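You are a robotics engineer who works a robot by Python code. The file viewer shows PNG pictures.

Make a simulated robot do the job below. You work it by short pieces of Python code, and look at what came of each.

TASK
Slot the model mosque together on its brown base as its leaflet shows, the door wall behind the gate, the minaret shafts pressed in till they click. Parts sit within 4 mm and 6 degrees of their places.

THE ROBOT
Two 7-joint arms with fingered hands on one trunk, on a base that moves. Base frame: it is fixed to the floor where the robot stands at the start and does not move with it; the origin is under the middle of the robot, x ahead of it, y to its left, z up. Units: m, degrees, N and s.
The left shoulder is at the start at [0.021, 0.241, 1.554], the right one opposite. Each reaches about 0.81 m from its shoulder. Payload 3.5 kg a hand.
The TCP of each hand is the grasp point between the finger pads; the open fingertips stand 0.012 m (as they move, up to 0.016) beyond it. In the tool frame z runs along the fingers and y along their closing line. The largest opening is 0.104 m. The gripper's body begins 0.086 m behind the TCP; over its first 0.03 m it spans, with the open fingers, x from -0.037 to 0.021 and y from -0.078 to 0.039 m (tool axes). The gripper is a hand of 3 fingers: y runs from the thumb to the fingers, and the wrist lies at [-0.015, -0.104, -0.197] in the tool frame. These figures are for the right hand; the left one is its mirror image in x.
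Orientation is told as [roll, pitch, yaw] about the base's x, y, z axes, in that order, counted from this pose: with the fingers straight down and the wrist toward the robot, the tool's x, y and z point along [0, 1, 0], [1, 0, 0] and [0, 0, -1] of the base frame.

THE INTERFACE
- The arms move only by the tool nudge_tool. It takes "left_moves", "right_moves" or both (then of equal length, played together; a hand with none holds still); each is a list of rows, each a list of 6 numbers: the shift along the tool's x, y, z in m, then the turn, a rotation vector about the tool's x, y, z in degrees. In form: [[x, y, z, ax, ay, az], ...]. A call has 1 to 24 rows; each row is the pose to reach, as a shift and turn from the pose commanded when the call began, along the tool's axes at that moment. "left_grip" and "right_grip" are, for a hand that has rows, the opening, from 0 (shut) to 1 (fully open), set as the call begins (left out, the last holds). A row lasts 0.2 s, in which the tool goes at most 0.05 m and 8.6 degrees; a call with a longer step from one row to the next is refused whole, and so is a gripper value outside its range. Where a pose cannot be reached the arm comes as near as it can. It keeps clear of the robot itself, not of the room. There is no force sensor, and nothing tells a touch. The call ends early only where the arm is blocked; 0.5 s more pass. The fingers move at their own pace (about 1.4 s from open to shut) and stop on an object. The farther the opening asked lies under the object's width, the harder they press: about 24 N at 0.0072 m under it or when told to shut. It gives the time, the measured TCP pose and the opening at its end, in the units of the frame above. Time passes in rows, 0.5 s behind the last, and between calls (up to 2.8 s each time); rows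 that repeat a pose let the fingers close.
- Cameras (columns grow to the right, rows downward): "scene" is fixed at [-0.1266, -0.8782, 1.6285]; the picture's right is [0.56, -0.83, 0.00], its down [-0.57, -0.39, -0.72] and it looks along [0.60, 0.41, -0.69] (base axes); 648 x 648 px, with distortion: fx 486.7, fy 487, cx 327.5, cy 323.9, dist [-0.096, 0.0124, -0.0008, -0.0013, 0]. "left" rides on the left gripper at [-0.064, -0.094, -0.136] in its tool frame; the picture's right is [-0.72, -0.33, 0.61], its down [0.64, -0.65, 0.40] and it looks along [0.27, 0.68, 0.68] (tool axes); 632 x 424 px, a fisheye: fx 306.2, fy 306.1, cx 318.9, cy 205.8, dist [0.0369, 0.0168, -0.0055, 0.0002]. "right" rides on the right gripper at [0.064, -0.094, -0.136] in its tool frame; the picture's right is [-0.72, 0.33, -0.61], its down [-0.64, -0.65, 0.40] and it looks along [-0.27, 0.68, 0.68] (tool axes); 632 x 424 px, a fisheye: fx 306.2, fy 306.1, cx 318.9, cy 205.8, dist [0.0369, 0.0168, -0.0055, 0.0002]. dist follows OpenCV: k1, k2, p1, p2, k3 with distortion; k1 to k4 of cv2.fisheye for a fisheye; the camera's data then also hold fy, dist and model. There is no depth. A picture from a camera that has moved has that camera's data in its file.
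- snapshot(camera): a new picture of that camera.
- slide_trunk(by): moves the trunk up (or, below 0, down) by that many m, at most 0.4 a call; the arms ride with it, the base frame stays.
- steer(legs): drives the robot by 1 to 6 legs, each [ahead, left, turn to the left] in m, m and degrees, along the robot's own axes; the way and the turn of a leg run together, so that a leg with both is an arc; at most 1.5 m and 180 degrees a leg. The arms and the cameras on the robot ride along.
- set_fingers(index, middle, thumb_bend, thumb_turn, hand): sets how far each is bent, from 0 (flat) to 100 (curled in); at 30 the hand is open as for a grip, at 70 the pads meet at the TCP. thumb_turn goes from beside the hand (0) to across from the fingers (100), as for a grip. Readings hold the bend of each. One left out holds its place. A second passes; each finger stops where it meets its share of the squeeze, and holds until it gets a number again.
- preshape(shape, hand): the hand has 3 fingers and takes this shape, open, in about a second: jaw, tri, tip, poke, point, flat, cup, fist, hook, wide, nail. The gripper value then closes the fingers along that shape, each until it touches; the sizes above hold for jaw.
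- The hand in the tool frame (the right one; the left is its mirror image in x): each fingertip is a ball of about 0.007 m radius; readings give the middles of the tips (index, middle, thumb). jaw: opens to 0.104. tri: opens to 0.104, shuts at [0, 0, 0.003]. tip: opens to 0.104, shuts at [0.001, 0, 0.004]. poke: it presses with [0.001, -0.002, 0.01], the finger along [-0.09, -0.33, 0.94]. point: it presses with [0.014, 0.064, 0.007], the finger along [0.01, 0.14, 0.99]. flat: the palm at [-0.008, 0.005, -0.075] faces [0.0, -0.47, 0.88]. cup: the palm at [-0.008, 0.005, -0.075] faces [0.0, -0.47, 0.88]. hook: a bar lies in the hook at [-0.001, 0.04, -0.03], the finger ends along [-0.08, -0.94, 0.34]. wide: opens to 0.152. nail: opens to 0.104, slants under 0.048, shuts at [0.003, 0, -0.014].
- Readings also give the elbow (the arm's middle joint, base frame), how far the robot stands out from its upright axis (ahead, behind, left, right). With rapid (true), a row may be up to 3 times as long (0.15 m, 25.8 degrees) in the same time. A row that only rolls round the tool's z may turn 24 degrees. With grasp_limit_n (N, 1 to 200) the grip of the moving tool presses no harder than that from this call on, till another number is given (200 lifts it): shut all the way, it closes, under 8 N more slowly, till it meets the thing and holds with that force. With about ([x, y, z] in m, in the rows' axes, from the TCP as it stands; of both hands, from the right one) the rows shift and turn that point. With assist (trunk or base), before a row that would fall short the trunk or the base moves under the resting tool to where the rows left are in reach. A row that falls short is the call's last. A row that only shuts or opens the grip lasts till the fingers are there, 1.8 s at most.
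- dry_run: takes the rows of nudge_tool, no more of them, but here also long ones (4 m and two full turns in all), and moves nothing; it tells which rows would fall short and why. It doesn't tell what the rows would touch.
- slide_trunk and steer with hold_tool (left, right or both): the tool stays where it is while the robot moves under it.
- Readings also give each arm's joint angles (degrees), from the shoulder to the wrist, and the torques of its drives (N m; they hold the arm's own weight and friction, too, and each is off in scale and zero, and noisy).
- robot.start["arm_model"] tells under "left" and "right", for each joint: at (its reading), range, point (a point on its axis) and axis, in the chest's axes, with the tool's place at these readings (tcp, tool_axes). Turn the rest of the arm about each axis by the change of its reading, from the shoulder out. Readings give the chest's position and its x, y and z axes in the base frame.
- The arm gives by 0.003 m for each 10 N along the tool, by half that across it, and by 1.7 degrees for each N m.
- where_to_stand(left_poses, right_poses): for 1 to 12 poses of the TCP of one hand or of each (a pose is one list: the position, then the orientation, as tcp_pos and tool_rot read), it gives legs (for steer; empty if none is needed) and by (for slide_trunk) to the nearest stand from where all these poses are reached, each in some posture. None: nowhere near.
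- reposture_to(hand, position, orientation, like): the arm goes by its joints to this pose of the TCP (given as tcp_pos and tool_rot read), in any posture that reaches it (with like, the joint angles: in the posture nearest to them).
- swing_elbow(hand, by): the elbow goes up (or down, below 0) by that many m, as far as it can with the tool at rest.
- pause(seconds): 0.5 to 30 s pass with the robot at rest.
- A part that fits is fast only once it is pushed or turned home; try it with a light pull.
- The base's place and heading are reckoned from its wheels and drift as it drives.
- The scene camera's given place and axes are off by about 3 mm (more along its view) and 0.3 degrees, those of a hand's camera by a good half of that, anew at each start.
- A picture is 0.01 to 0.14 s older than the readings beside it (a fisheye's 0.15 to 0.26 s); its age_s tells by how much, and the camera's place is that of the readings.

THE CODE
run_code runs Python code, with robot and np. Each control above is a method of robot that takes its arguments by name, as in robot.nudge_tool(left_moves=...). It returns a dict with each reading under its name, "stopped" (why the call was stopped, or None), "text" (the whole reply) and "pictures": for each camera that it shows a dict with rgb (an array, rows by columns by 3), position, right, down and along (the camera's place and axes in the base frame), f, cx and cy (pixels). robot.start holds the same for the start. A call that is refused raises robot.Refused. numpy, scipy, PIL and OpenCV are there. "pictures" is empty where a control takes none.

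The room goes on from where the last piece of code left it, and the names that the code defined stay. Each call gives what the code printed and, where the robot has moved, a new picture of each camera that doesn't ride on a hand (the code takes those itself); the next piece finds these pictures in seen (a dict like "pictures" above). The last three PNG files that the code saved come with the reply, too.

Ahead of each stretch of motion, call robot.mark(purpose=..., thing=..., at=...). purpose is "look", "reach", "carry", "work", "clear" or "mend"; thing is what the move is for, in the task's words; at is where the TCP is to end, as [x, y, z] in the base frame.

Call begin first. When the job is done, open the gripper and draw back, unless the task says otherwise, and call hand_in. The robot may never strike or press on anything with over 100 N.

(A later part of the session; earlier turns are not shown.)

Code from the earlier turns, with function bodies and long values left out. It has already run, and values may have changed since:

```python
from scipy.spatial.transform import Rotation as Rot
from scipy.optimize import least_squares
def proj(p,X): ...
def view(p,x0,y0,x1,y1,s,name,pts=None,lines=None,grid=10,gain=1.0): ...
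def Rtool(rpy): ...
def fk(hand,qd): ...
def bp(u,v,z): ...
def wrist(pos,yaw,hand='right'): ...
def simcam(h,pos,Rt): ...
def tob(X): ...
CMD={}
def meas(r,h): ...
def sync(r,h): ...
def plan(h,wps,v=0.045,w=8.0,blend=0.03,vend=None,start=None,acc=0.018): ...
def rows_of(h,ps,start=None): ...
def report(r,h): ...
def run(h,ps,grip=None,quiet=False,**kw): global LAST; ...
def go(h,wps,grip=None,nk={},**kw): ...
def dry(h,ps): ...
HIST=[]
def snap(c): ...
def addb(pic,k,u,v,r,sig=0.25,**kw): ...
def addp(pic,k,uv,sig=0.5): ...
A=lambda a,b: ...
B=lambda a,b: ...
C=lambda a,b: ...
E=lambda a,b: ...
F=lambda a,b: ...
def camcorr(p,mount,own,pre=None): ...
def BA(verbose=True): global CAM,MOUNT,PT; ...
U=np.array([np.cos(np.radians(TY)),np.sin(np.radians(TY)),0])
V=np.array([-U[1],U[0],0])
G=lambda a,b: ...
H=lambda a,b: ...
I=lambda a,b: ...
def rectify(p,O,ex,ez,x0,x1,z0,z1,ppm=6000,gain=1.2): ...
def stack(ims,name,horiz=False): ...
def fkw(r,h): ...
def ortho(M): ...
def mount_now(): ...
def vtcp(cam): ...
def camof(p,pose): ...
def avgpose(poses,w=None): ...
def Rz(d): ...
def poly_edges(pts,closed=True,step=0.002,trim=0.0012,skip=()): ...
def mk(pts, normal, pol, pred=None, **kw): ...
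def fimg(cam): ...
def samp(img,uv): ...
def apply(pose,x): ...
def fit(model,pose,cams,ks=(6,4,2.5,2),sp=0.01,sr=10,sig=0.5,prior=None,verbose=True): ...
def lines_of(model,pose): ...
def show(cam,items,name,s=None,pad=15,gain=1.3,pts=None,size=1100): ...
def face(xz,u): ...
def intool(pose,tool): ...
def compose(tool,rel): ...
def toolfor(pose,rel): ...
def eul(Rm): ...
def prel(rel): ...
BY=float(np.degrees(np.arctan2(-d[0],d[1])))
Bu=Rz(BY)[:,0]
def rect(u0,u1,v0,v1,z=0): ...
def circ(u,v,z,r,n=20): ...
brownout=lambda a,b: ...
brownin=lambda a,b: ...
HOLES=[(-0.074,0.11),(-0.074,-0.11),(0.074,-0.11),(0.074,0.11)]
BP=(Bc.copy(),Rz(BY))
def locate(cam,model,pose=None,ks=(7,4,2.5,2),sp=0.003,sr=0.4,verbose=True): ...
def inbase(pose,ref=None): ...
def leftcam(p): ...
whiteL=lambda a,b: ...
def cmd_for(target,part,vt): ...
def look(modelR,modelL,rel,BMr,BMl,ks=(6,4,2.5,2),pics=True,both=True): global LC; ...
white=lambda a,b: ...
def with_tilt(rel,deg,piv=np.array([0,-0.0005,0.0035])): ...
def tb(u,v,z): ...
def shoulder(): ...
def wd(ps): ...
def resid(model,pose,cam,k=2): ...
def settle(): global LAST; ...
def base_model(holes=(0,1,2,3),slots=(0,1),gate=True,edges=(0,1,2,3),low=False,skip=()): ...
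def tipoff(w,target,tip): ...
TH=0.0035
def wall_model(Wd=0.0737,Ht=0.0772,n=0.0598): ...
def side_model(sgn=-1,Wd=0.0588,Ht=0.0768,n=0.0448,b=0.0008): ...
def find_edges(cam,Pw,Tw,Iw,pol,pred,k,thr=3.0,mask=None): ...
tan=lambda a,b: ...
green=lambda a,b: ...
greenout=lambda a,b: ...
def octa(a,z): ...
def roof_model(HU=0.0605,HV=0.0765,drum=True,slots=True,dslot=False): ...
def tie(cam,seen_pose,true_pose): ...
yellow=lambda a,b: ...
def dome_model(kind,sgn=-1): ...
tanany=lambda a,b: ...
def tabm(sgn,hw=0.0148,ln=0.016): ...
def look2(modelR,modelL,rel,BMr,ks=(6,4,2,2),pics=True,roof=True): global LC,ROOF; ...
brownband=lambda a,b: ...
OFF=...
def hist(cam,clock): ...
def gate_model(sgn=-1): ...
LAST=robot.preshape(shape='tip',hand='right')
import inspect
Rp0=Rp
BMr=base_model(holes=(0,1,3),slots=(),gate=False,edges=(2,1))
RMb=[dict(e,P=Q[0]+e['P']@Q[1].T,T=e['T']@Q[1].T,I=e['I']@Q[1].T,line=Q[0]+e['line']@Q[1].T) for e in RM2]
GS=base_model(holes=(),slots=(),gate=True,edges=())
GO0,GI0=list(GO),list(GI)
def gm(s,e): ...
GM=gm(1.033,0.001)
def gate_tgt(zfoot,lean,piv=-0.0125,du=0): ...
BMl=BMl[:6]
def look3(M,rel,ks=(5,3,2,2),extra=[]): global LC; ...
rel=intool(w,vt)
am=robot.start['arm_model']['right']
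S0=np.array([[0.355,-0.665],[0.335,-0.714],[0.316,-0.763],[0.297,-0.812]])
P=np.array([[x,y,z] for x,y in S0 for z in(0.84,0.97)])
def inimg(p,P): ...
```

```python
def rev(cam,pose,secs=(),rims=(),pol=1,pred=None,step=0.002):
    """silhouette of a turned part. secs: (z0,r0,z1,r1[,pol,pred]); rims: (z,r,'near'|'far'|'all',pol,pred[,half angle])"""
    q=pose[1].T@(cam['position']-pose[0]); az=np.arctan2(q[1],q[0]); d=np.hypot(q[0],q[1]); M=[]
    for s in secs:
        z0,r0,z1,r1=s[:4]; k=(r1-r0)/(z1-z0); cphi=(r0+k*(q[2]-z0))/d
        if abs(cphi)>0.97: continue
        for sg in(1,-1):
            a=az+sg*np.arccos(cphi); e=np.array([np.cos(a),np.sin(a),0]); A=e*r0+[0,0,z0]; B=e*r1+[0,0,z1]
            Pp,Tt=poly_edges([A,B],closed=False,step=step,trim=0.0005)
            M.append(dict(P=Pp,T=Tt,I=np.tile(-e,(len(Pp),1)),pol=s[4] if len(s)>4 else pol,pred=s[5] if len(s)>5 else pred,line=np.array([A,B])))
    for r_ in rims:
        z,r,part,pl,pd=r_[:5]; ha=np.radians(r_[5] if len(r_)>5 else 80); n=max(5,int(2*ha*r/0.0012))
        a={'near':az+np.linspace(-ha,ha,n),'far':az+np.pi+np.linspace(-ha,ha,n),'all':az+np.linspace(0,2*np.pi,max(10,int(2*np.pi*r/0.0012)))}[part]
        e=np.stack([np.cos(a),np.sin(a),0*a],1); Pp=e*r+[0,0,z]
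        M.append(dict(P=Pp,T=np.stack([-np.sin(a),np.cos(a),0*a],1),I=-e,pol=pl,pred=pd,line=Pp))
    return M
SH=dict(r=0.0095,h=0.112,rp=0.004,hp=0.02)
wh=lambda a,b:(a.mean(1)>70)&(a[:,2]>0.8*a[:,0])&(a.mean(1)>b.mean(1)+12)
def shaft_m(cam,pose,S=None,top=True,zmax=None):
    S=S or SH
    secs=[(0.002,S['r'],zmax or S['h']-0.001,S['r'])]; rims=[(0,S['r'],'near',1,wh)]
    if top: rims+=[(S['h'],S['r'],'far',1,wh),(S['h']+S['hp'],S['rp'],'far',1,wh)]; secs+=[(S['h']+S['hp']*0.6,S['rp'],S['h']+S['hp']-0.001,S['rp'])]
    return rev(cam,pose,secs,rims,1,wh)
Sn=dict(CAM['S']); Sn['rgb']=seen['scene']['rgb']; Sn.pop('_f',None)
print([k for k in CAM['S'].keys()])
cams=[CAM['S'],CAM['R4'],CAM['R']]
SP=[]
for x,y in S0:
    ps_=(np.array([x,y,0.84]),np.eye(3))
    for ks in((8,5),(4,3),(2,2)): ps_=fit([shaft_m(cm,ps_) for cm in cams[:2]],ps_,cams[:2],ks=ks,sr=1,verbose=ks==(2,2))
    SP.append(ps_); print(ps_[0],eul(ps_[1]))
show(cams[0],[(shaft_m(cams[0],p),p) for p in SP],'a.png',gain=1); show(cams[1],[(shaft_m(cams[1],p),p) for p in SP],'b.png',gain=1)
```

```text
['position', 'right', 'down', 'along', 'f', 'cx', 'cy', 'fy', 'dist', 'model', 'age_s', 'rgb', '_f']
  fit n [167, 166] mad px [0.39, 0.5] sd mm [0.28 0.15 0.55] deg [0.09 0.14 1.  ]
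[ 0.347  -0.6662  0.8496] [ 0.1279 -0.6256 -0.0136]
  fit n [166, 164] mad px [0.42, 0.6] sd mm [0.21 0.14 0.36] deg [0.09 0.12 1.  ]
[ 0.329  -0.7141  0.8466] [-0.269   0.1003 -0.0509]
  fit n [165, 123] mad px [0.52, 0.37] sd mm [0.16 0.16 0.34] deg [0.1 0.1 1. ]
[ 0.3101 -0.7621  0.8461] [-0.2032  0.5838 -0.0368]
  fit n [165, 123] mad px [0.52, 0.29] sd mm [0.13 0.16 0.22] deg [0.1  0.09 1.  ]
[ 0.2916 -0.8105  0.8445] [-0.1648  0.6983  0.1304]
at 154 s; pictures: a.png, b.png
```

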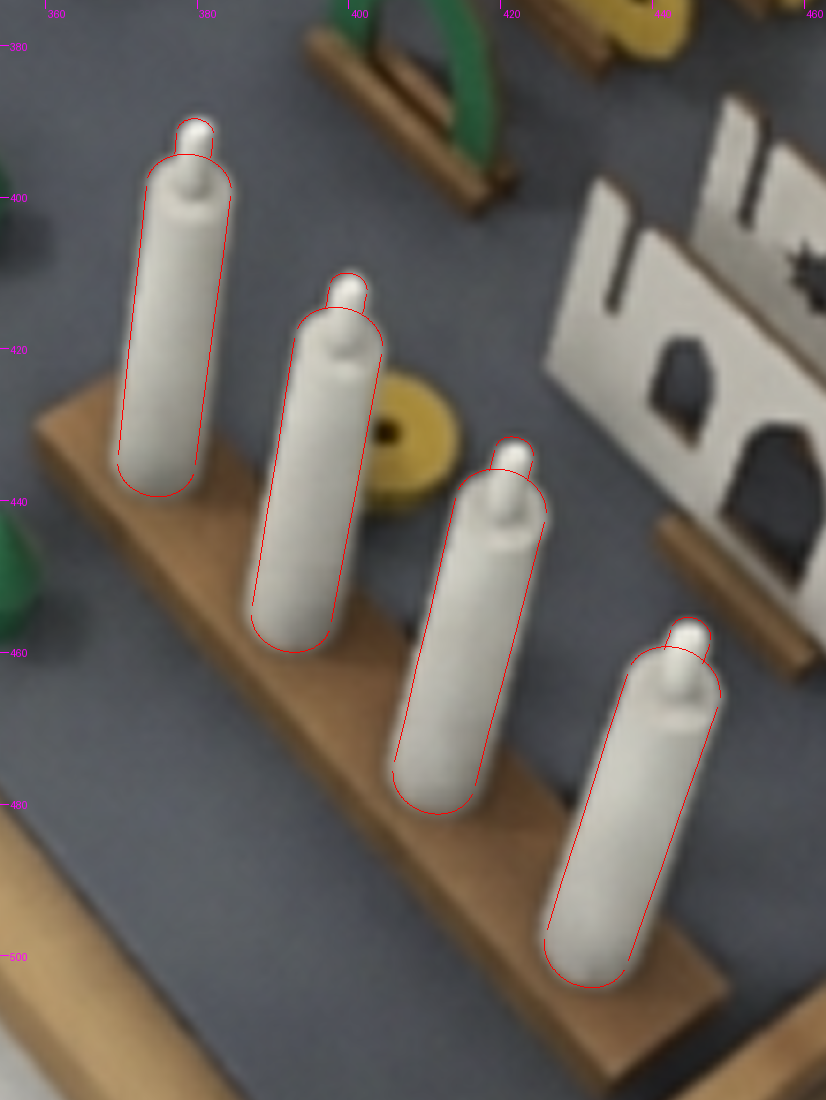

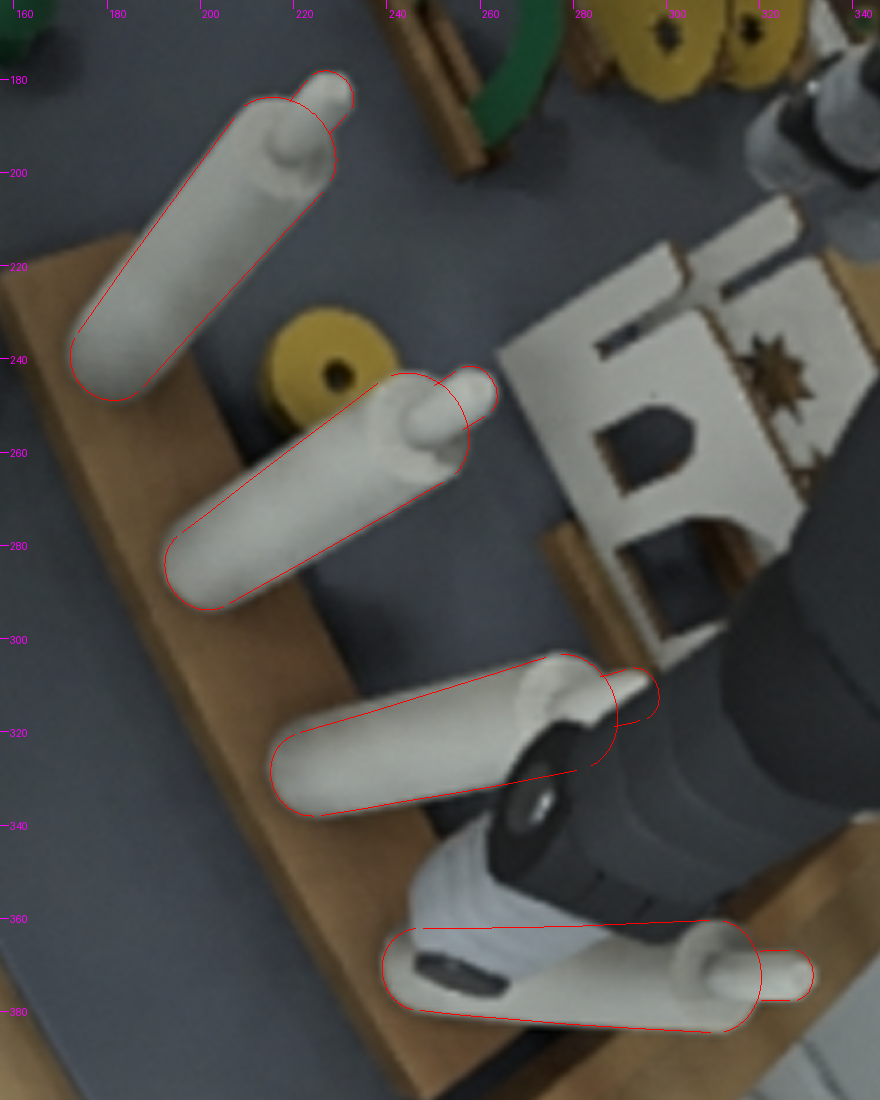

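```python
def pfit(build,x0,scale,ks=(3,2,2),prior=None,sig=0.5):
    """build(x) -> list of (cam, model, pose); point counts may vary, so points are matched by resampling"""
    x=np.array(x0,float); x00=x.copy()
    def rsmp(A,n):
        if len(A)==n: return A
        t=np.linspace(0,len(A)-1,n); return np.stack([np.interp(t,np.arange(len(A)),A[:,k]) for k in range(3)],1)
    for k in ks:
        ob=[]
        for cam,mod,ps in build(x):
            ob.append([(len(e['P']),)+find_edges(cam,ps[0]+e['P']@ps[1].T,e['T']@ps[1].T,e['I']@ps[1].T,e['pol'],e['pred'],k) for e in mod])
        def rs(x):
            out=[]
            for (cam,mod,ps),o in zip(build(x),ob):
                Pw=np.concatenate([rsmp(e['P'],n)[ok] for e,(n,q,nn,ok) in zip(mod,o)]); Q=np.concatenate([q[ok] for n,q,nn,ok in o]); N=np.concatenate([nn[ok] for n,q,nn,ok in o])
                out.append(((proj(cam,ps[0]+Pw@ps[1].T)-Q)*N).sum(1) if len(Pw) else np.zeros(0))
            return out
        def f(x):
            e=np.concatenate(rs(x))/sig; cs_=max(1.0,k/3); e=np.sign(e)*cs_*np.sqrt(np.log1p((e/cs_)**2))
            return np.r_[e,(x-x00)/np.array(scale)]
        s=least_squares(f,x,x_scale=np.array(scale),diff_step=None); x=s.x
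    sd=np.sqrt(np.diag(np.linalg.inv(s.jac.T@s.jac)))
    print('  pfit n',[len(e) for e in rs(x)],'mad',[round(float(np.median(np.abs(e))),2) if len(e) else None for e in rs(x)])
    return x,sd
cams=[CAM['S'],CAM['R4'],CAM['R']]
def bld(x):
    S=dict(r=x[1],h=x[2],rp=x[3],hp=x[4]); out=[]
    for i in range(4):
        ps_=(np.array([x[5+2*i],x[6+2*i],x[0]]),np.eye(3))
        for cm in cams: out.append((cm,shaft_m(cm,ps_,S),ps_))
    return out
x,sd=pfit(bld,[0.845,0.0102,0.112,0.004,0.02]+[v for p in SP for v in p[0][:2]],[0.01]*13,ks=(3,2))
print(x.round(4),(sd*1000).round(2))
SH=dict(r=x[1],h=x[2],rp=x[3],hp=x[4]); SP=[(np.array([x[5+2*i],x[6+2*i],x[0]]),np.eye(3)) for i in range(4)]
for cm,n in zip(cams,'abc'): show(cm,[(shaft_m(cm,p),p) for p in SP],n+'.png',gain=1,size=800)
print([(round(p[0]@U,4),round(p[0]@V,4)) for p in SP])
```

```text
pfit n [167, 166, 162, 166, 162, 117, 167, 140, 9, 165, 122, 0] mad [0.29, 0.43, 0.39, 0.26, 0.4, 0.32, 0.25, 0.38, 1.05, 0.21, 0.3, None]
[ 0.8452  0.0106  0.1088  0.0038  0.0219  0.3501 -0.6652  0.3309 -0.7135  0.3119 -0.7618  0.2931 -0.8102] [0.2  0.03 0.24 0.08 0.26 0.1  0.05 0.1  0.05 0.08 0.06 0.07 0.07]
[(np.float64(0.5679), np.float64(-0.4926)), (np.float64(0.5675), np.float64(-0.5446)), (np.float64(0.5673), np.float64(-0.5965)), (np.float64(0.5673), np.float64(-0.6484))]
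at 154 s; pictures: a.png, b.png, c.png
```

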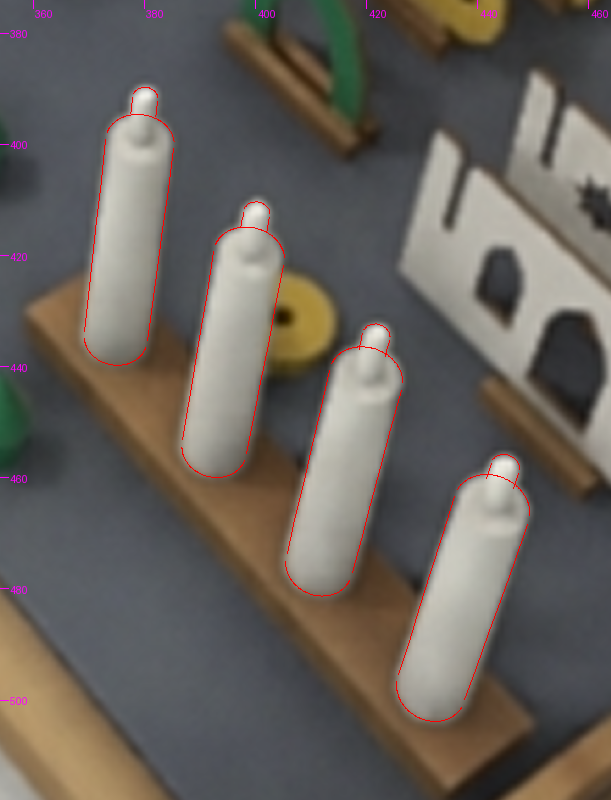

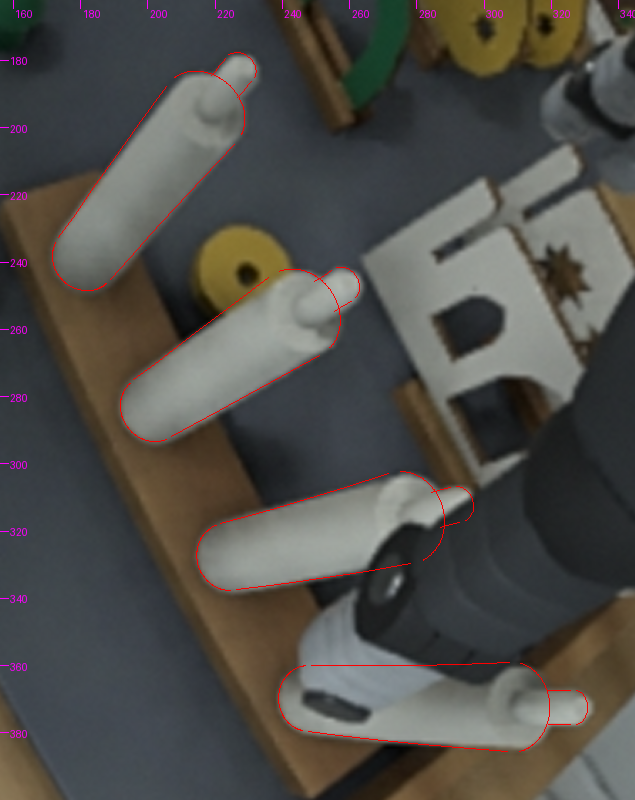

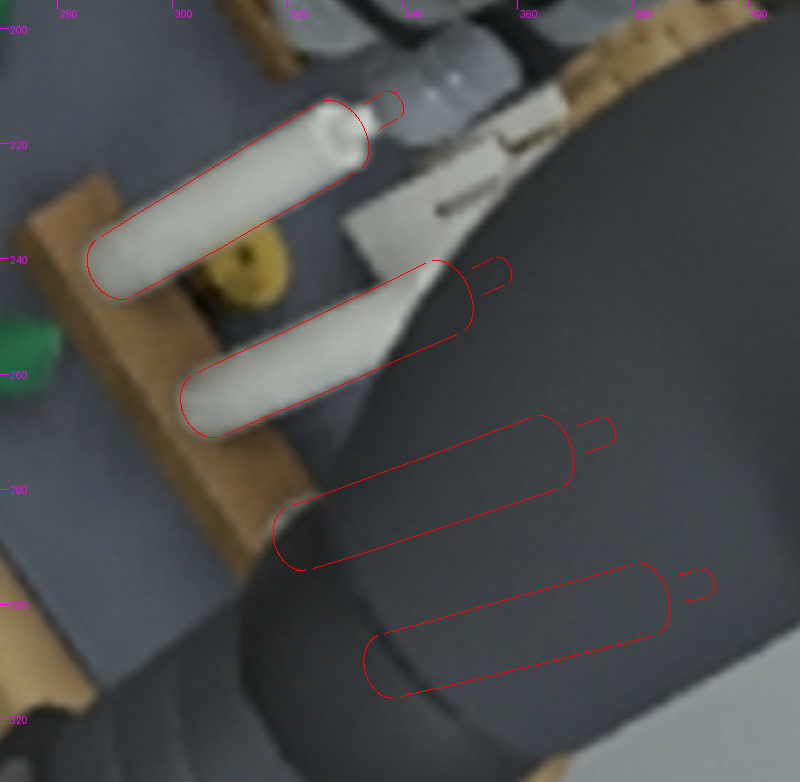

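```python
def shaft_m(cam,pose,S=None,top=True,zmax=None,foot=True,zmin=0.002,peg=False):
    S=S or SH; zm=zmax or S['h']-0.001; rr=lambda z:S['r0']+(S['r1']-S['r0'])*z/S['h']
    secs=[(zmin,rr(zmin),zm,rr(zm))]; rims=[(0,S['r0'],'near',1,wh)] if foot else []
    if top: rims+=[(S['h'],S['r1'],'far',1,wh),(S['h']+S['hp'],S['rp'],'far',1,wh)]; secs+=[(S['h']+S['hp']*0.6,S['rp'],S['h']+S['hp']-0.001,S['rp'])]
    return rev(cam,pose,secs,rims,1,wh)
def bld(x):
    S=dict(r0=x[1],r1=x[13],h=x[2],rp=x[3],hp=x[4]); out=[]
    for i in range(4):
        ps_=(np.array([x[5+2*i],x[6+2*i],x[0]]),np.eye(3))
        for cm in cams[:2]+(cams[2:] if i<2 else []): out.append((cm,shaft_m(cm,ps_,S),ps_))
    return out
x,sd=pfit(bld,list(x[:13])+[0.0102],[0.01]*14,ks=(2,2))
print(x.round(4),(sd*1000).round(2))
SH=dict(r0=x[1],r1=x[13],h=x[2],rp=x[3],hp=x[4]); SP=[(np.array([x[5+2*i],x[6+2*i],x[0]]),np.eye(3)) for i in range(4)]
AM=robot.start['arm_model']['right']; Aq0=np.array(AM['at']); Apt=np.array(AM['point']); Aax=np.array(AM['axis']); Aax/=np.linalg.norm(Aax,axis=1)[:,None]; Arg=np.array(AM['range'])
def fk(q,ch=None,dz=0):
    cp,cR=(np.array(LAST['chest position']),np.array(LAST['chest axes']).T) if ch is None else ch
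    Rm=np.eye(3); t=np.zeros(3); el=None
    for i in range(7):
        if i==3: el=t+Rm@Apt[3]
        Ri=Rot.from_rotvec(np.radians(q[i]-Aq0[i])*Aax[i]).as_matrix(); t=t+Rm@(Apt[i]-Ri@Apt[i]); Rm=Rm@Ri
    return cp+[0,0,dz]+cR@(t+Rm@np.array(AM['tcp'])), cR@Rm@np.array(AM['tool_axes']).T, cp+[0,0,dz]+cR@el
def ik(p,Rm,q0,dz=0,mw=0.0):
    mid=Arg.mean(1); hw=(Arg[:,1]-Arg[:,0])/2
    def f(q):
        a,b,_=fk(q,dz=dz); return np.r_[(a-p)*1000,np.degrees(Rot.from_matrix(b@Rm.T).as_rotvec())*3,0.3*((q-mid)/hw)**6]
    s=least_squares(f,np.clip(q0,Arg[:,0]+0.1,Arg[:,1]-0.1),bounds=(Arg[:,0],Arg[:,1])); return s.x,np.linalg.norm(s.fun[:6])
qn=np.array(LAST['right_joint angles']); print(fk(qn)[0],LAST['right_tcp_pos'])
for dz in (0,0.06):
  for nm,(u,v) in zip(['FL','FR','BR','BL'],HOLES):
    for yaw in(-40,-21,0,20,40):
        o=[]
        for z in(0.095,0.165):
            q,e=ik(bp(u,v,z),Rtool([0,0,yaw]),qn,dz); o.append((round(e,1),int(np.minimum(q-Arg[:,0],Arg[:,1]-q).min()),q.round().astype(int).tolist()))
        print(dz,nm,yaw,o)
```

```text
pfit n [163, 163, 160, 164, 159, 118, 163, 140, 162, 123] mad [0.26, 0.28, 0.31, 0.17, 0.19, 0.41, 0.08, 0.14, 0.09, 0.19]
[ 0.8476  0.0114  0.1086  0.0038  0.0196  0.3502 -0.6653  0.3308 -0.7136  0.3119 -0.7618  0.2932 -0.8101  0.0096] [0.21 0.04 0.23 0.08 0.28 0.1  0.04 0.09 0.04 0.07 0.05 0.07 0.06 0.05]
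[ 0.4779 -0.1646  0.9112] [0.4793, -0.1645, 0.9107]
0 FL -40 [(np.float64(0.0), 6, [77, -16, -107, 70, 55, -101, 139]), (np.float64(0.0), 6, [92, -16, -109, 77, 71, -101, 142])]
0 FL -21 [(np.float64(0.0), 13, [78, -10, -107, 82, 46, -96, 127]), (np.float64(0.0), 12, [93, -10, -109, 88, 61, -95, 131])]
0 FL 0 [(np.float64(0.0), 21, [75, -2, -105, 92, 36, -89, 110]), (np.float64(0.0), 20, [91, -2, -107, 98, 50, -88, 115])]
0 FL 20 [(np.float64(0.0), 29, [68, 7, -96, 97, 26, -81, 86]), (np.float64(0.0), 29, [85, 6, -101, 104, 41, -81, 94])]
0 FL 40 [(np.float64(0.0), 35, [60, 12, -86, 99, 26, -70, 58]), (np.float64(0.0), 36, [76, 13, -91, 106, 39, -73, 66])]
0 FR -40 [(np.float64(0.0), 11, [84, 20, -119, 123, 50, -104, 159]), (np.float64(0.0), 9, [100, 19, -119, 130, 65, -101, 162])]
0 FR -21 [(np.float64(0.0), 14, [82, 27, -119, 129, 35, -101, 141]), (np.float64(0.0), 7, [99, 25, -120, 137, 51, -98, 146])]
0 FR 0 [(np.float64(0.0), 10, [68, 40, -107, 134, 18, -94, 110]), (np.float64(0.0), 1, [90, 37, -114, 142, 35, -94, 119])]
0 FR 20 [(np.float64(0.0), 8, [51, 49, -87, 135, 13, -79, 78]), (np.float64(0.0), 0, [74, 50, -98, 144, 28, -83, 86])]
0 FR 40 [(np.float64(0.0), 10, [41, 54, -73, 133, 23, -63, 49]), (np.float64(0.0), 2, [61, 58, -82, 141, 35, -69, 56])]
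0 BR -40 [(np.float64(0.0), 23, [82, 29, -108, 100, 45, -91, 129]), (np.float64(0.0), 23, [96, 30, -113, 107, 56, -92, 130])]
0 BR -21 [(np.float64(0.0), 29, [74, 37, -100, 107, 33, -85, 109]), (np.float64(0.0), 28, [90, 39, -105, 113, 44, -87, 111])]
0 BR 0 [(np.float64(0.0), 34, [63, 45, -85, 110, 26, -74, 83]), (np.float64(0.0), 27, [78, 47, -92, 117, 38, -77, 85])]
0 BR 20 [(np.float64(0.0), 34, [53, 48, -72, 109, 32, -61, 54]), (np.float64(0.0), 28, [68, 52, -79, 116, 41, -66, 57])]
0 BR 40 [(np.float64(0.0), 39, [48, 49, -63, 105, 48, -52, 22]), (np.float64(0.0), 32, [61, 54, -69, 111, 55, -57, 26])]
0 BL -40 [(np.float64(0.0), 5, [72, -18, -91, 35, 38, -87, 108]), (np.float64(0.0), 9, [85, -13, -99, 48, 54, -93, 113])]
0 BL -21 [(np.float64(0.0), 16, [73, -6, -93, 56, 36, -83, 100]), (np.float64(0.0), 19, [86, -4, -100, 64, 50, -86, 103])]
0 BL 0 [(np.float64(0.0), 25, [70, 2, -88, 67, 31, -74, 82]), (np.float64(0.0), 27, [82, 5, -94, 75, 43, -78, 86])]
0 BL 20 [(np.float64(0.0), 31, [66, 8, -82, 72, 32, -64, 60]), (np.float64(0.0), 33, [77, 11, -85, 79, 41, -69, 63])]
0 BL 40 [(np.float64(0.0), 34, [65, 11, -77, 71, 43, -54, 32]), (np.float64(0.0), 36, [73, 14, -78, 78, 49, -60, 35])]
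0.06 FL -40 [(np.float64(0.0), 6, [62, -17, -99, 59, 35, -100, 131]), (np.float64(0.0), 6, [79, -16, -107, 71, 57, -101, 140])]
0.06 FL -21 [(np.float64(0.0), 13, [62, -9, -101, 73, 29, -95, 120]), (np.float64(0.0), 13, [80, -10, -108, 83, 49, -96, 128])]
0.06 FL 0 [(np.float64(0.0), 21, [59, -1, -97, 83, 19, -87, 101]), (np.float64(0.0), 21, [78, -2, -105, 93, 38, -89, 111])]
0.06 FL 20 [(np.float64(0.0), 28, [52, 6, -88, 89, 13, -77, 77]), (np.float64(0.0), 29, [71, 7, -97, 99, 29, -81, 88])]
0.06 FL 40 [(np.float64(0.0), 33, [48, 11, -81, 91, 18, -65, 52]), (np.float64(0.0), 35, [62, 13, -87, 100, 28, -71, 59])]
0.06 FR -40 [(np.float64(0.0), 10, [70, 22, -115, 115, 38, -104, 153]), (np.float64(0.0), 11, [86, 20, -119, 124, 53, -104, 160])]
0.06 FR -21 [(np.float64(0.0), 15, [65, 29, -112, 120, 21, -100, 132]), (np.float64(0.0), 13, [84, 26, -119, 131, 38, -101, 142])]
0.06 FR 0 [(np.float64(0.0), 19, [8, 29, -49, 125, -11, -87, 62]), (np.float64(0.0), 8, [72, 39, -108, 135, 20, -94, 111])]
0.06 FR 20 [(np.float64(0.0), 18, [29, 46, -72, 126, 4, -72, 67]), (np.float64(0.0), 7, [54, 50, -89, 137, 15, -80, 79])]
0.06 FR 40 [(np.float64(0.0), 19, [26, 49, -65, 124, 17, -57, 42]), (np.float64(0.0), 9, [44, 55, -75, 135, 25, -64, 50])]
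0.06 BR -40 [(np.float64(0.0), 25, [69, 28, -101, 92, 34, -89, 125]), (np.float64(0.0), 23, [84, 30, -109, 101, 46, -91, 129])]
0.06 BR -21 [(np.float64(0.0), 33, [61, 35, -92, 98, 22, -82, 105]), (np.float64(0.0), 29, [77, 38, -101, 108, 34, -85, 110])]
0.06 BR 0 [(np.float64(0.0), 42, [49, 41, -77, 102, 17, -69, 78]), (np.float64(0.0), 32, [65, 45, -87, 111, 28, -75, 83])]
0.06 BR 20 [(np.float64(0.0), 43, [41, 43, -65, 101, 25, -56, 50]), (np.float64(0.0), 33, [55, 49, -73, 110, 33, -62, 55])]
0.06 BR 40 [(np.float64(0.0), 47, [40, 45, -61, 97, 43, -47, 17]), (np.float64(0.0), 38, [50, 50, -64, 106, 49, -53, 23])]
0.06 BL -40 [(np.float64(6.6), 0, [65, -23, -90, 21, 32, -76, 107]), (np.float64(0.0), 6, [74, -17, -92, 38, 40, -88, 109])]
0.06 BL -21 [(np.float64(0.0), 11, [64, -11, -89, 42, 27, -75, 97]), (np.float64(0.0), 17, [74, -6, -94, 57, 38, -83, 100])]
0.06 BL 0 [(np.float64(0.0), 21, [62, -1, -86, 57, 24, -66, 81]), (np.float64(0.0), 25, [72, 3, -89, 69, 33, -75, 83])]
0.06 BL 20 [(np.float64(0.0), 27, [60, 5, -82, 62, 27, -56, 59]), (np.float64(0.0), 31, [67, 9, -82, 73, 33, -65, 60])]
0.06 BL 40 [(np.float64(0.0), 30, [60, 8, -79, 61, 41, -45, 30]), (np.float64(0.0), 34, [66, 12, -77, 72, 43, -55, 32])]
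at 154 s; pictures: none, as the robot has not moved
```

```python
pc,Rc=CMD['right']; pa=pc-0.001*Bu
robot.mark(purpose='clear',thing='gate',at=list(pa+[0,0,0.087]))
run('right',[(pa+[0,0,0.0016],Rc),(pa+[0,0,0.004],Rc),(pa+[0,0,0.011],Rc),(pa+[0,0,0.02],Rc),(pa+[0,0,0.027],Rc)],grip=0.06)
Lp=snap('left'); view(Lp,500,100,620,260,6,'a.png',gain=1.6)
```

```text
t=155.2 right stop=None cmd=[ 0.4793 -0.1638  0.9371] rpy=[ -0.4 -12.  -16.1] err(mm)=[-1.8 -0.7 -1.8] rot err=[0.2 0.1 0.1] w=0.0087 q=[67.1, 7.4, -108.4, 111.0, 21.4, -115.1, 129.3] elbow=[0.4471, -0.3892, 1.1658]
at 155 s; pictures: scene, a.png
```

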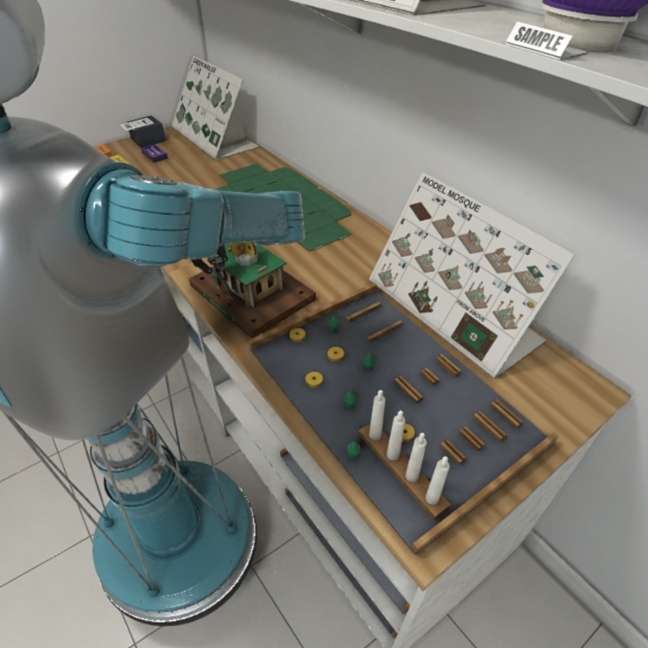

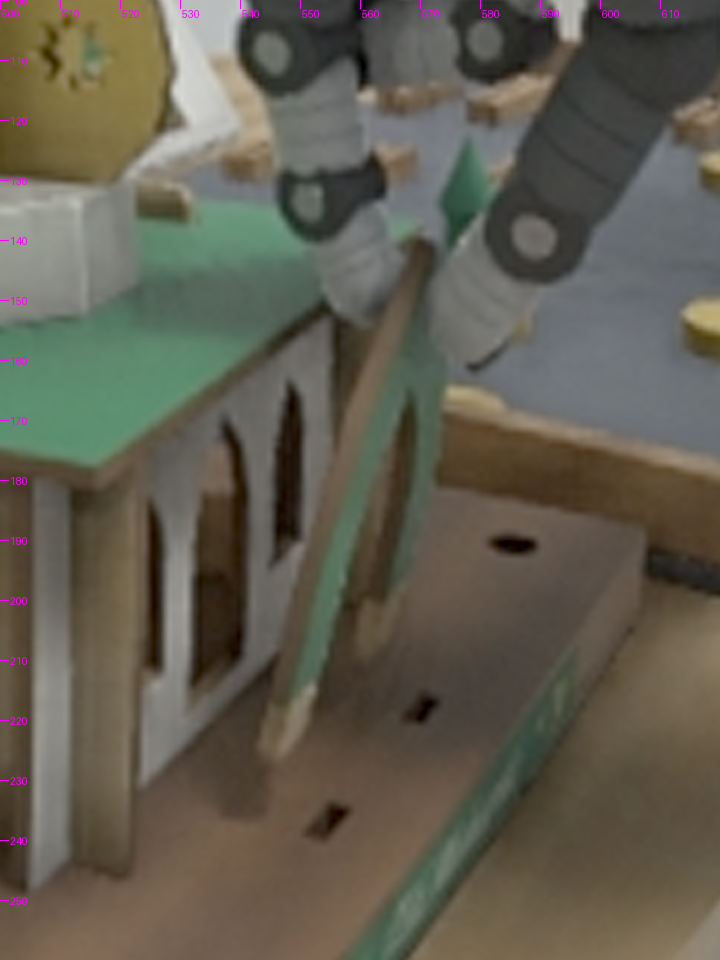

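```python
Rp=snap('right'); Lp=snap('left')
print(LAST['text'])
view(Lp,500,100,620,260,6,'a.png',gain=1.6); view(Rp,170,200,380,350,5,'b.png',gain=1.7)
```

```text
clock: 155.2
left_tcp_pos: [0.5721, 0.0814, 0.9332]
left_tool_rot: [-32.9, -25.2, -26.4]
left_width: 0.1035
left_shape: jaw
left_bend: [30.0, 30.0, 30.0, 97.0]
left_fingertips: [[-0.006, 0.0584, 0.0029], [0.0112, 0.0586, 0.0044], [-0.0002, -0.0589, 0.0017]]
left_joint angles: [65.5, 50.8, -102.5, 72.6, 10.5, 34.9, 84.8]
left_joint torques: [7.91, 3.92, 6.44, 0.62, 0.36, 0.56, 0.07]
left_elbow: [0.2648, 0.3029, 1.2035]
right_tcp_pos: [0.4775, -0.1645, 0.9353]
right_tool_rot: [-0.3, -11.9, -16.1]
right_width: 0.0087
right_shape: tip
right_bend: [69.0, 100.0, 68.0, 100.0]
right_fingertips: [[0.0019, 0.0094, 0.0027], [-0.008, -0.0024, -0.0579], [0.0004, -0.009, 0.0028]]
right_joint angles: [67.1, 7.4, -108.4, 111.0, 21.4, -115.1, 129.3]
right_joint torques: [9.86, -1.32, 4.75, 3.28, -0.51, -0.58, -0.01]
right_elbow: [0.4471, -0.3892, 1.1658]
right joints allow a turn about the tool's z of: [40.0, -120.0]
trunk travel left (down, up): [-0.404, 0.35]
robot x, y, heading: [0.1033, -0.1841, 8.3]
stands out: [0.57, 0.24, 0.523, 0.318]
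chest position: [0.1261, -0.1795, 1.3104]
chest axes: [[0.9885, 0.139, -0.0596], [-0.1393, 0.9903, 0.0], [0.059, 0.0083, 0.9982]]
at 155 s; pictures: a.png, b.png
```

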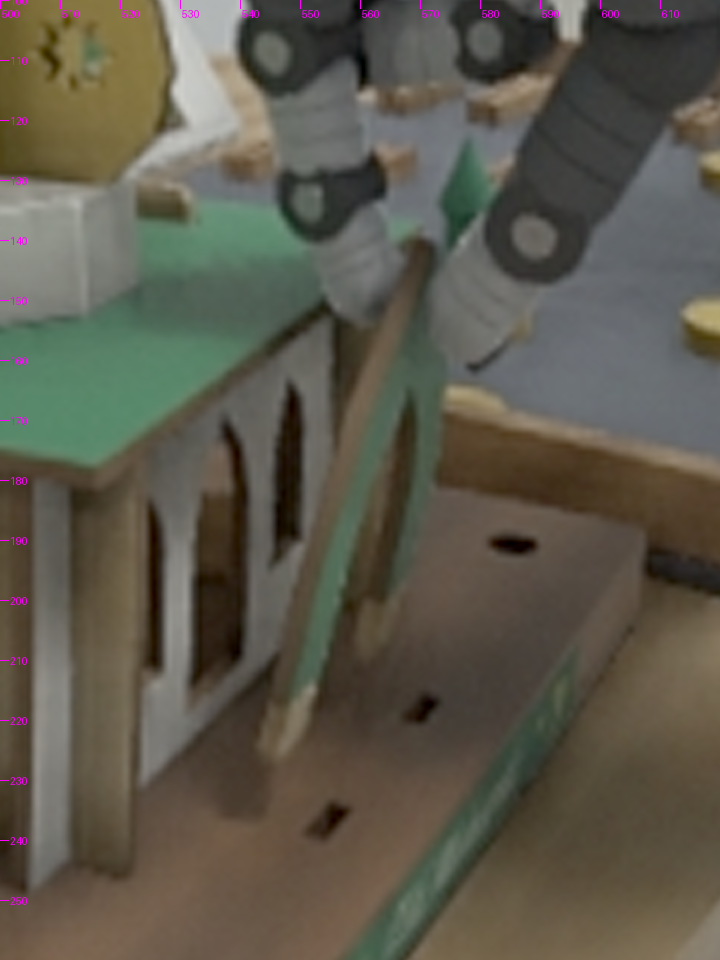

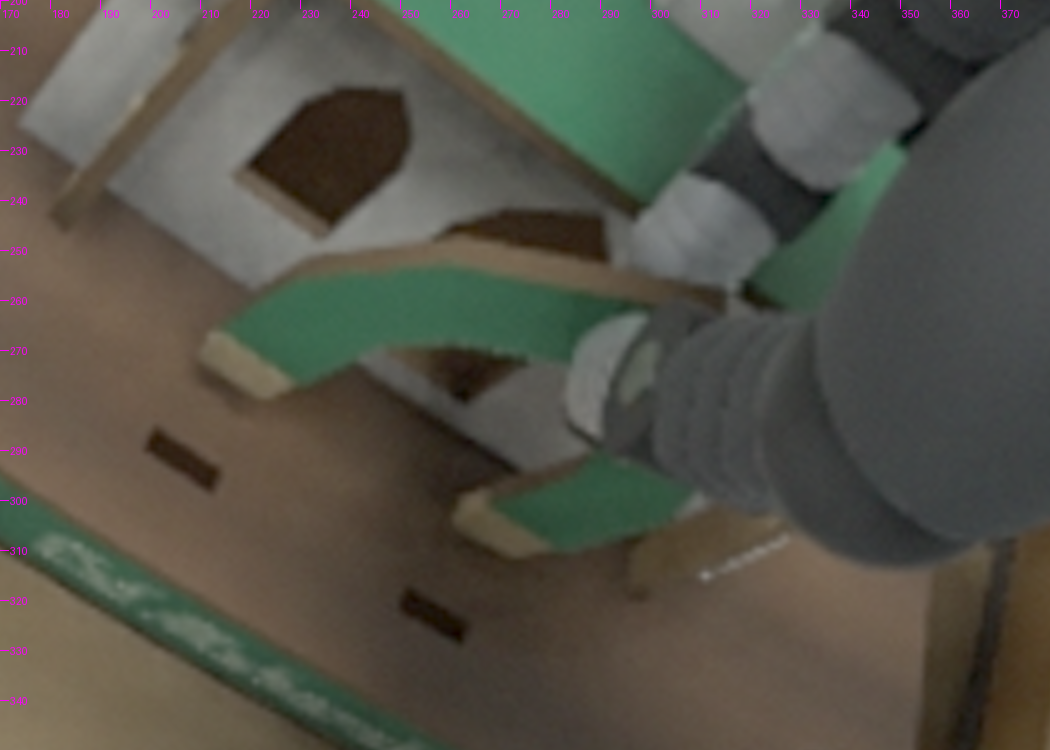

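```python
robot.mark(purpose='mend',thing='gate',at=list(pc))
run('right',[CMD['right']],grip=0.0); settle()
print(LAST['right_fingertips'])
rel0=(np.array([0.002,0.0,0.0645]),rel[1]); rel0=with_tilt(rel,0.0)
c,l,vt,w=look3(GM,rel0,ks=(8,6,4,3,2,2)); rel=intool(w,vt)
for s in(1,-1): print('tab tip',(tob(w[0]+w[1]@[0,s*0.024,-0.0125])*1000).round(2))
show(c,[(GS,BP),(GM,w)],'a.png',gain=1.6); show(l,[(GS,BP),(GM,w)],'b.png',gain=1.6,pad=30)
```

```text
t=155.9 right stop=None cmd=[ 0.4793 -0.1638  0.9371] rpy=[ -0.4 -12.  -16.1] err(mm)=[-1.7 -0.9 -1.6] rot err=[ 0.2  0.1 -0. ] w=0.0 q=[67.0, 7.4, -108.4, 111.0, 21.4, -115.1, 129.2] elbow=[0.4471, -0.3892, 1.1658]
t=156.4 right stop=None cmd=[ 0.4793 -0.1638  0.9371] rpy=[ -0.4 -12.  -16.1] err(mm)=[-1.7 -0.9 -1.9] rot err=[0.2 0.1 0.1] w=0.0 q=[67.0, 7.4, -108.4, 111.0, 21.4, -115.1, 129.2] elbow=[0.4471, -0.3892, 1.1658]
[[0.002, 0.0044, 0.0042], [-0.0092, -0.0045, -0.052], [0.0, -0.0024, 0.0029]]
tool err [-2.07  0.6  -1.71] [-0.23  0.07 -0.1 ] tool [-85.76  -0.71  90.34]
  fit n [90, 0] mad px [0.38, None] sd mm [2.34 2.04 3.44] deg [0.82 0.39 0.77]
part (array([-80.05,  15.4 ,  27.11]), array([20.26, -5.6 , 13.59]))
  in hand: pos(mm; u,v,z) [ -8.61  17.19 -62.61] rot [24.48  5.67 17.37]
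tab tip [[-86.03  41.57  23.71]]
tab tip [[-73.88  -1.82   7.16]]
at 156 s; pictures: scene, a.png, b.png
```

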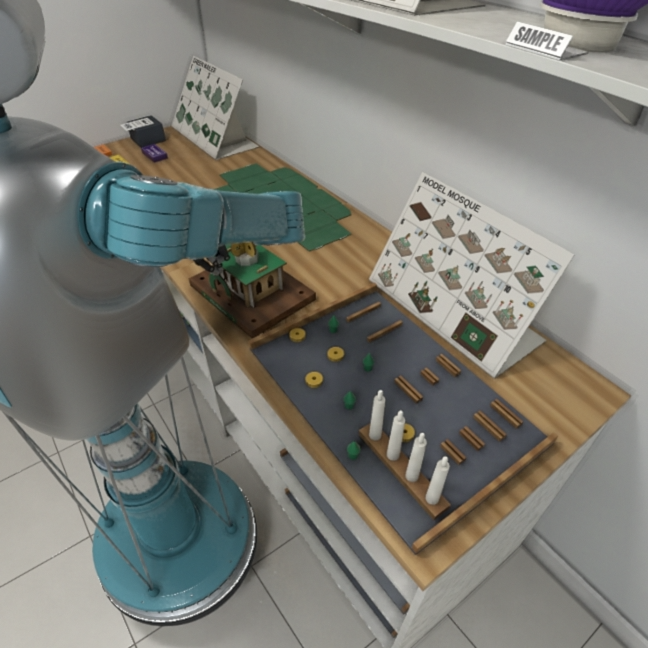

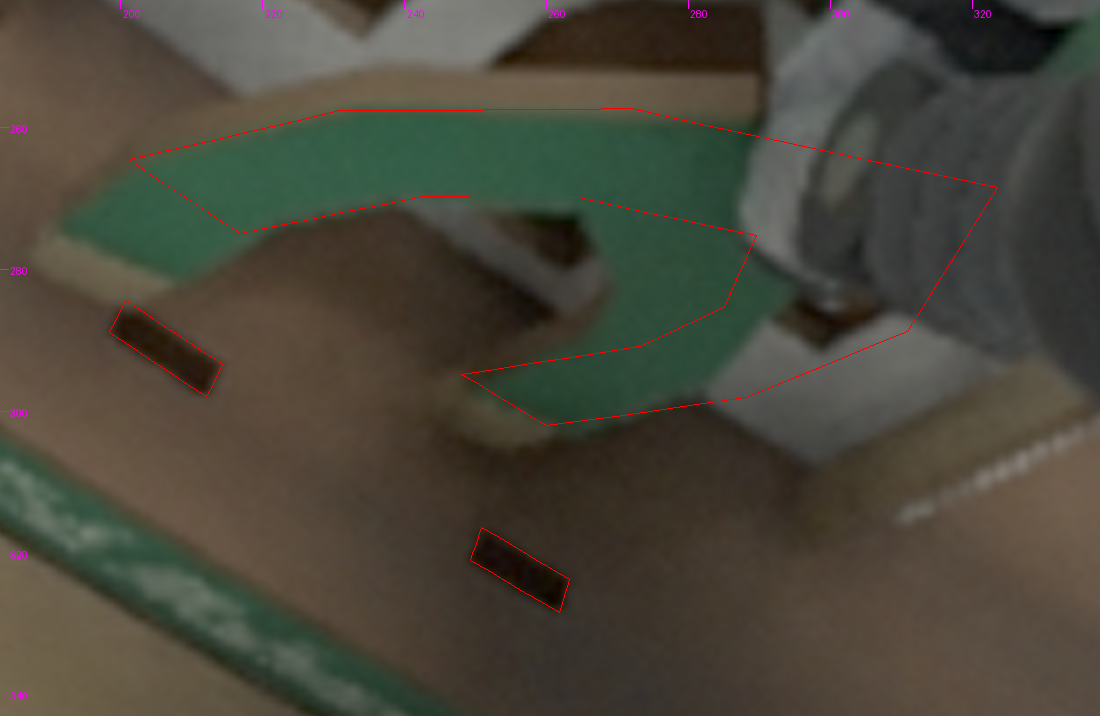

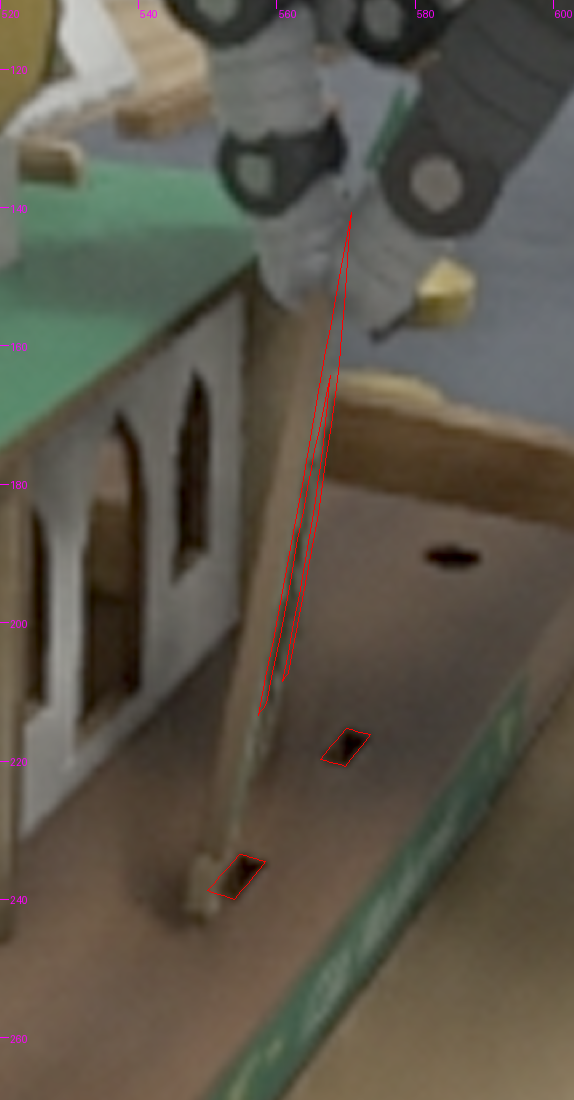

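```python
Rp=snap('right'); Lp=snap('left')
c=locate(camof(Rp,(CMD['right'][0]+OFF,CMD['right'][1])),BMr+RMb,verbose=False); l=locate(leftcam(Lp),BMl,ks=(3,2,2),verbose=False); vt=vtcp(c)
view(l,520,110,610,260,7,'b.png',gain=1.7); view(c,170,220,350,330,6,'a.png',gain=1.9)
print(LAST['clock'])
```

```text
156.4
at 156 s; pictures: b.png, a.png
```

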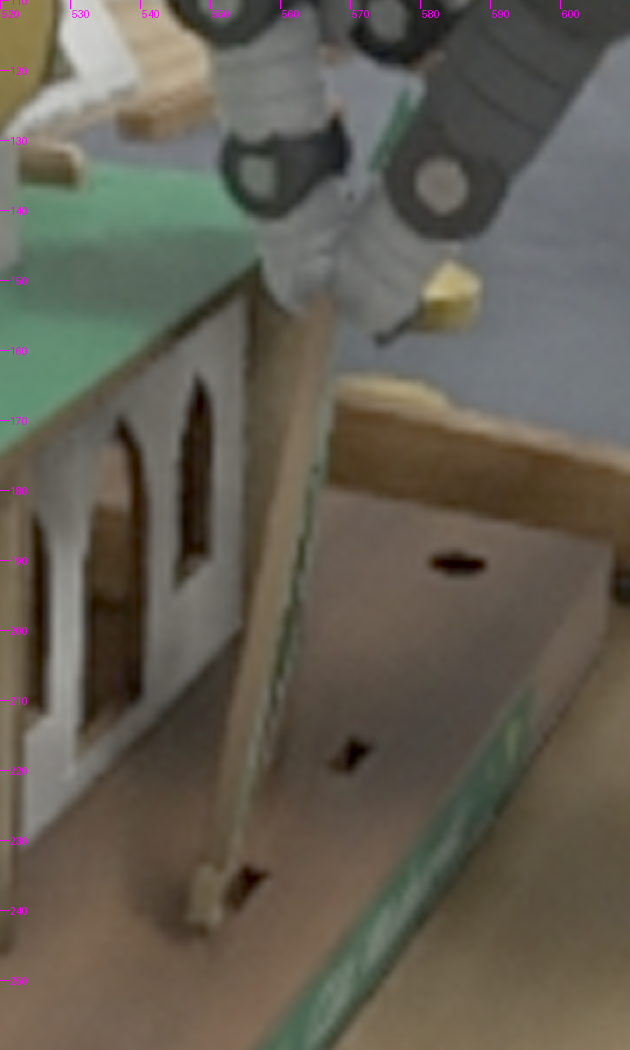

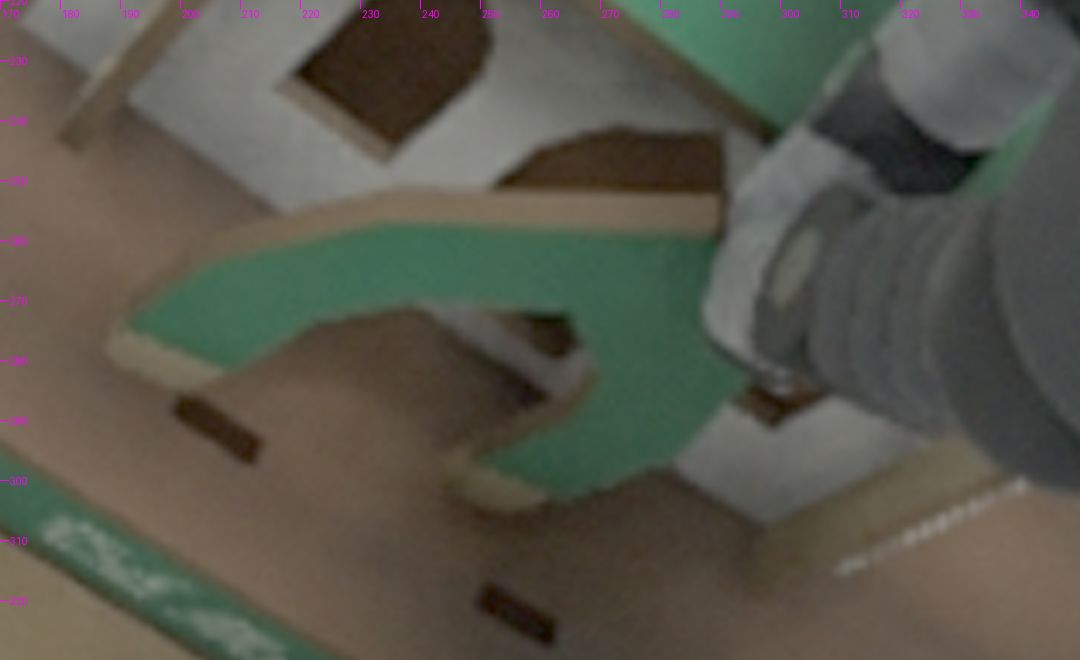

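```python
s_,e_=1.033,0.001
GOs=[(x*s_,z*s_+(e_ if z>0 else 0)) for x,z in GO0]; GIs=[(x*s_,z*s_+(e_ if z>0 else 0)) for x,z in GI0]
X3=np.array([[-TH/2,GOs[0][0],0],[-TH/2,GIs[0][0],0],[-TH/2,-GIs[0][0],0],[-TH/2,-GOs[0][0],0],[-TH/2,GOs[2][0],GOs[2][1]],[-TH/2,0,GIs[3][1]]])
uv=np.array([[191,275],[209,282],[249.5,296],[264,303],[235,257],[268.5,281]])
def f(x):
    ps=apply((bp(-0.075,0.012,0.0125),Rz(BY+15)),x)
    tb_=[tob(ps[0]+ps[1]@[0,s*0.024,-0.0125])[0][2] for s in(1,-1)]
    return np.r_[(proj(c,ps[0]+X3@ps[1].T)-uv).ravel(),np.array(tb_)*300]
s=least_squares(f,np.zeros(6),x_scale=[1e-3]*3+[1e-2]*3); w0=apply((bp(-0.075,0.012,0.0125),Rz(BY+15)),s.x); print(inbase(w0),s.fun.round(1))
# the left camera sees the gate edge-on: use its silhouette
GE=[mk([(TH/2,y,z) for y,z in [(0.0302,-0.012),(0.0302,-0.001)]],(0,1,0),0,None,closed=False,step=0.002),mk([(TH/2,x,z) for x,z in GOs[:3]]+[(TH/2,0.008,0.063)],(0,1,0),0,None,closed=False,step=0.002)]
w1=fit(GM,w0,[c],ks=(3,2,2)); print(inbase(w1))
for s in(1,-1): print('tab tip',(tob(w1[0]+w1[1]@[0,s*0.024,-0.0125])*1000).round(2))
ap=w1[0]+w1[1]@[0,0,GOs[3][1]]; print('apex',(tob(ap)*1000).round(1),'in tool',(vt[1].T@(ap-vt[0])*1000).round(1)); prel(intool(w1,vt))
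show(c,[(GS,BP),(GM,w1)],'a.png',gain=1.6); show(l,[(GS,BP),(GM+GE,w1)],'b.png',gain=1.6,pad=25)
```

```text
(array([-77.55,  12.69,  15.92]), array([ 1.81, -9.43, 13.17])) [ 0.  -1.4  0.6 -0.4 -0.7  1.7  0.7  0.7  1.6  4.1 -2.5 -4.5  1.3  0.9]
  fit n [167] mad px [0.14] sd mm [0.32 0.28 0.51] deg [0.28 0.16 0.17]
(array([-77.05,  12.91,  14.35]), array([ 1.08, -5.48, 14.11]))
tab tip [[-81.84  36.69   2.36]]
tab tip [[-70.06  -9.84   1.46]]
apex [[-83.3  10.   84.7]] in tool [10.9  0.6  5.7]
  in hand: pos(mm; u,v,z) [ -8.19  15.05 -75.76] rot [ 5.4   5.75 17.89]
at 156 s; pictures: a.png, b.png
```

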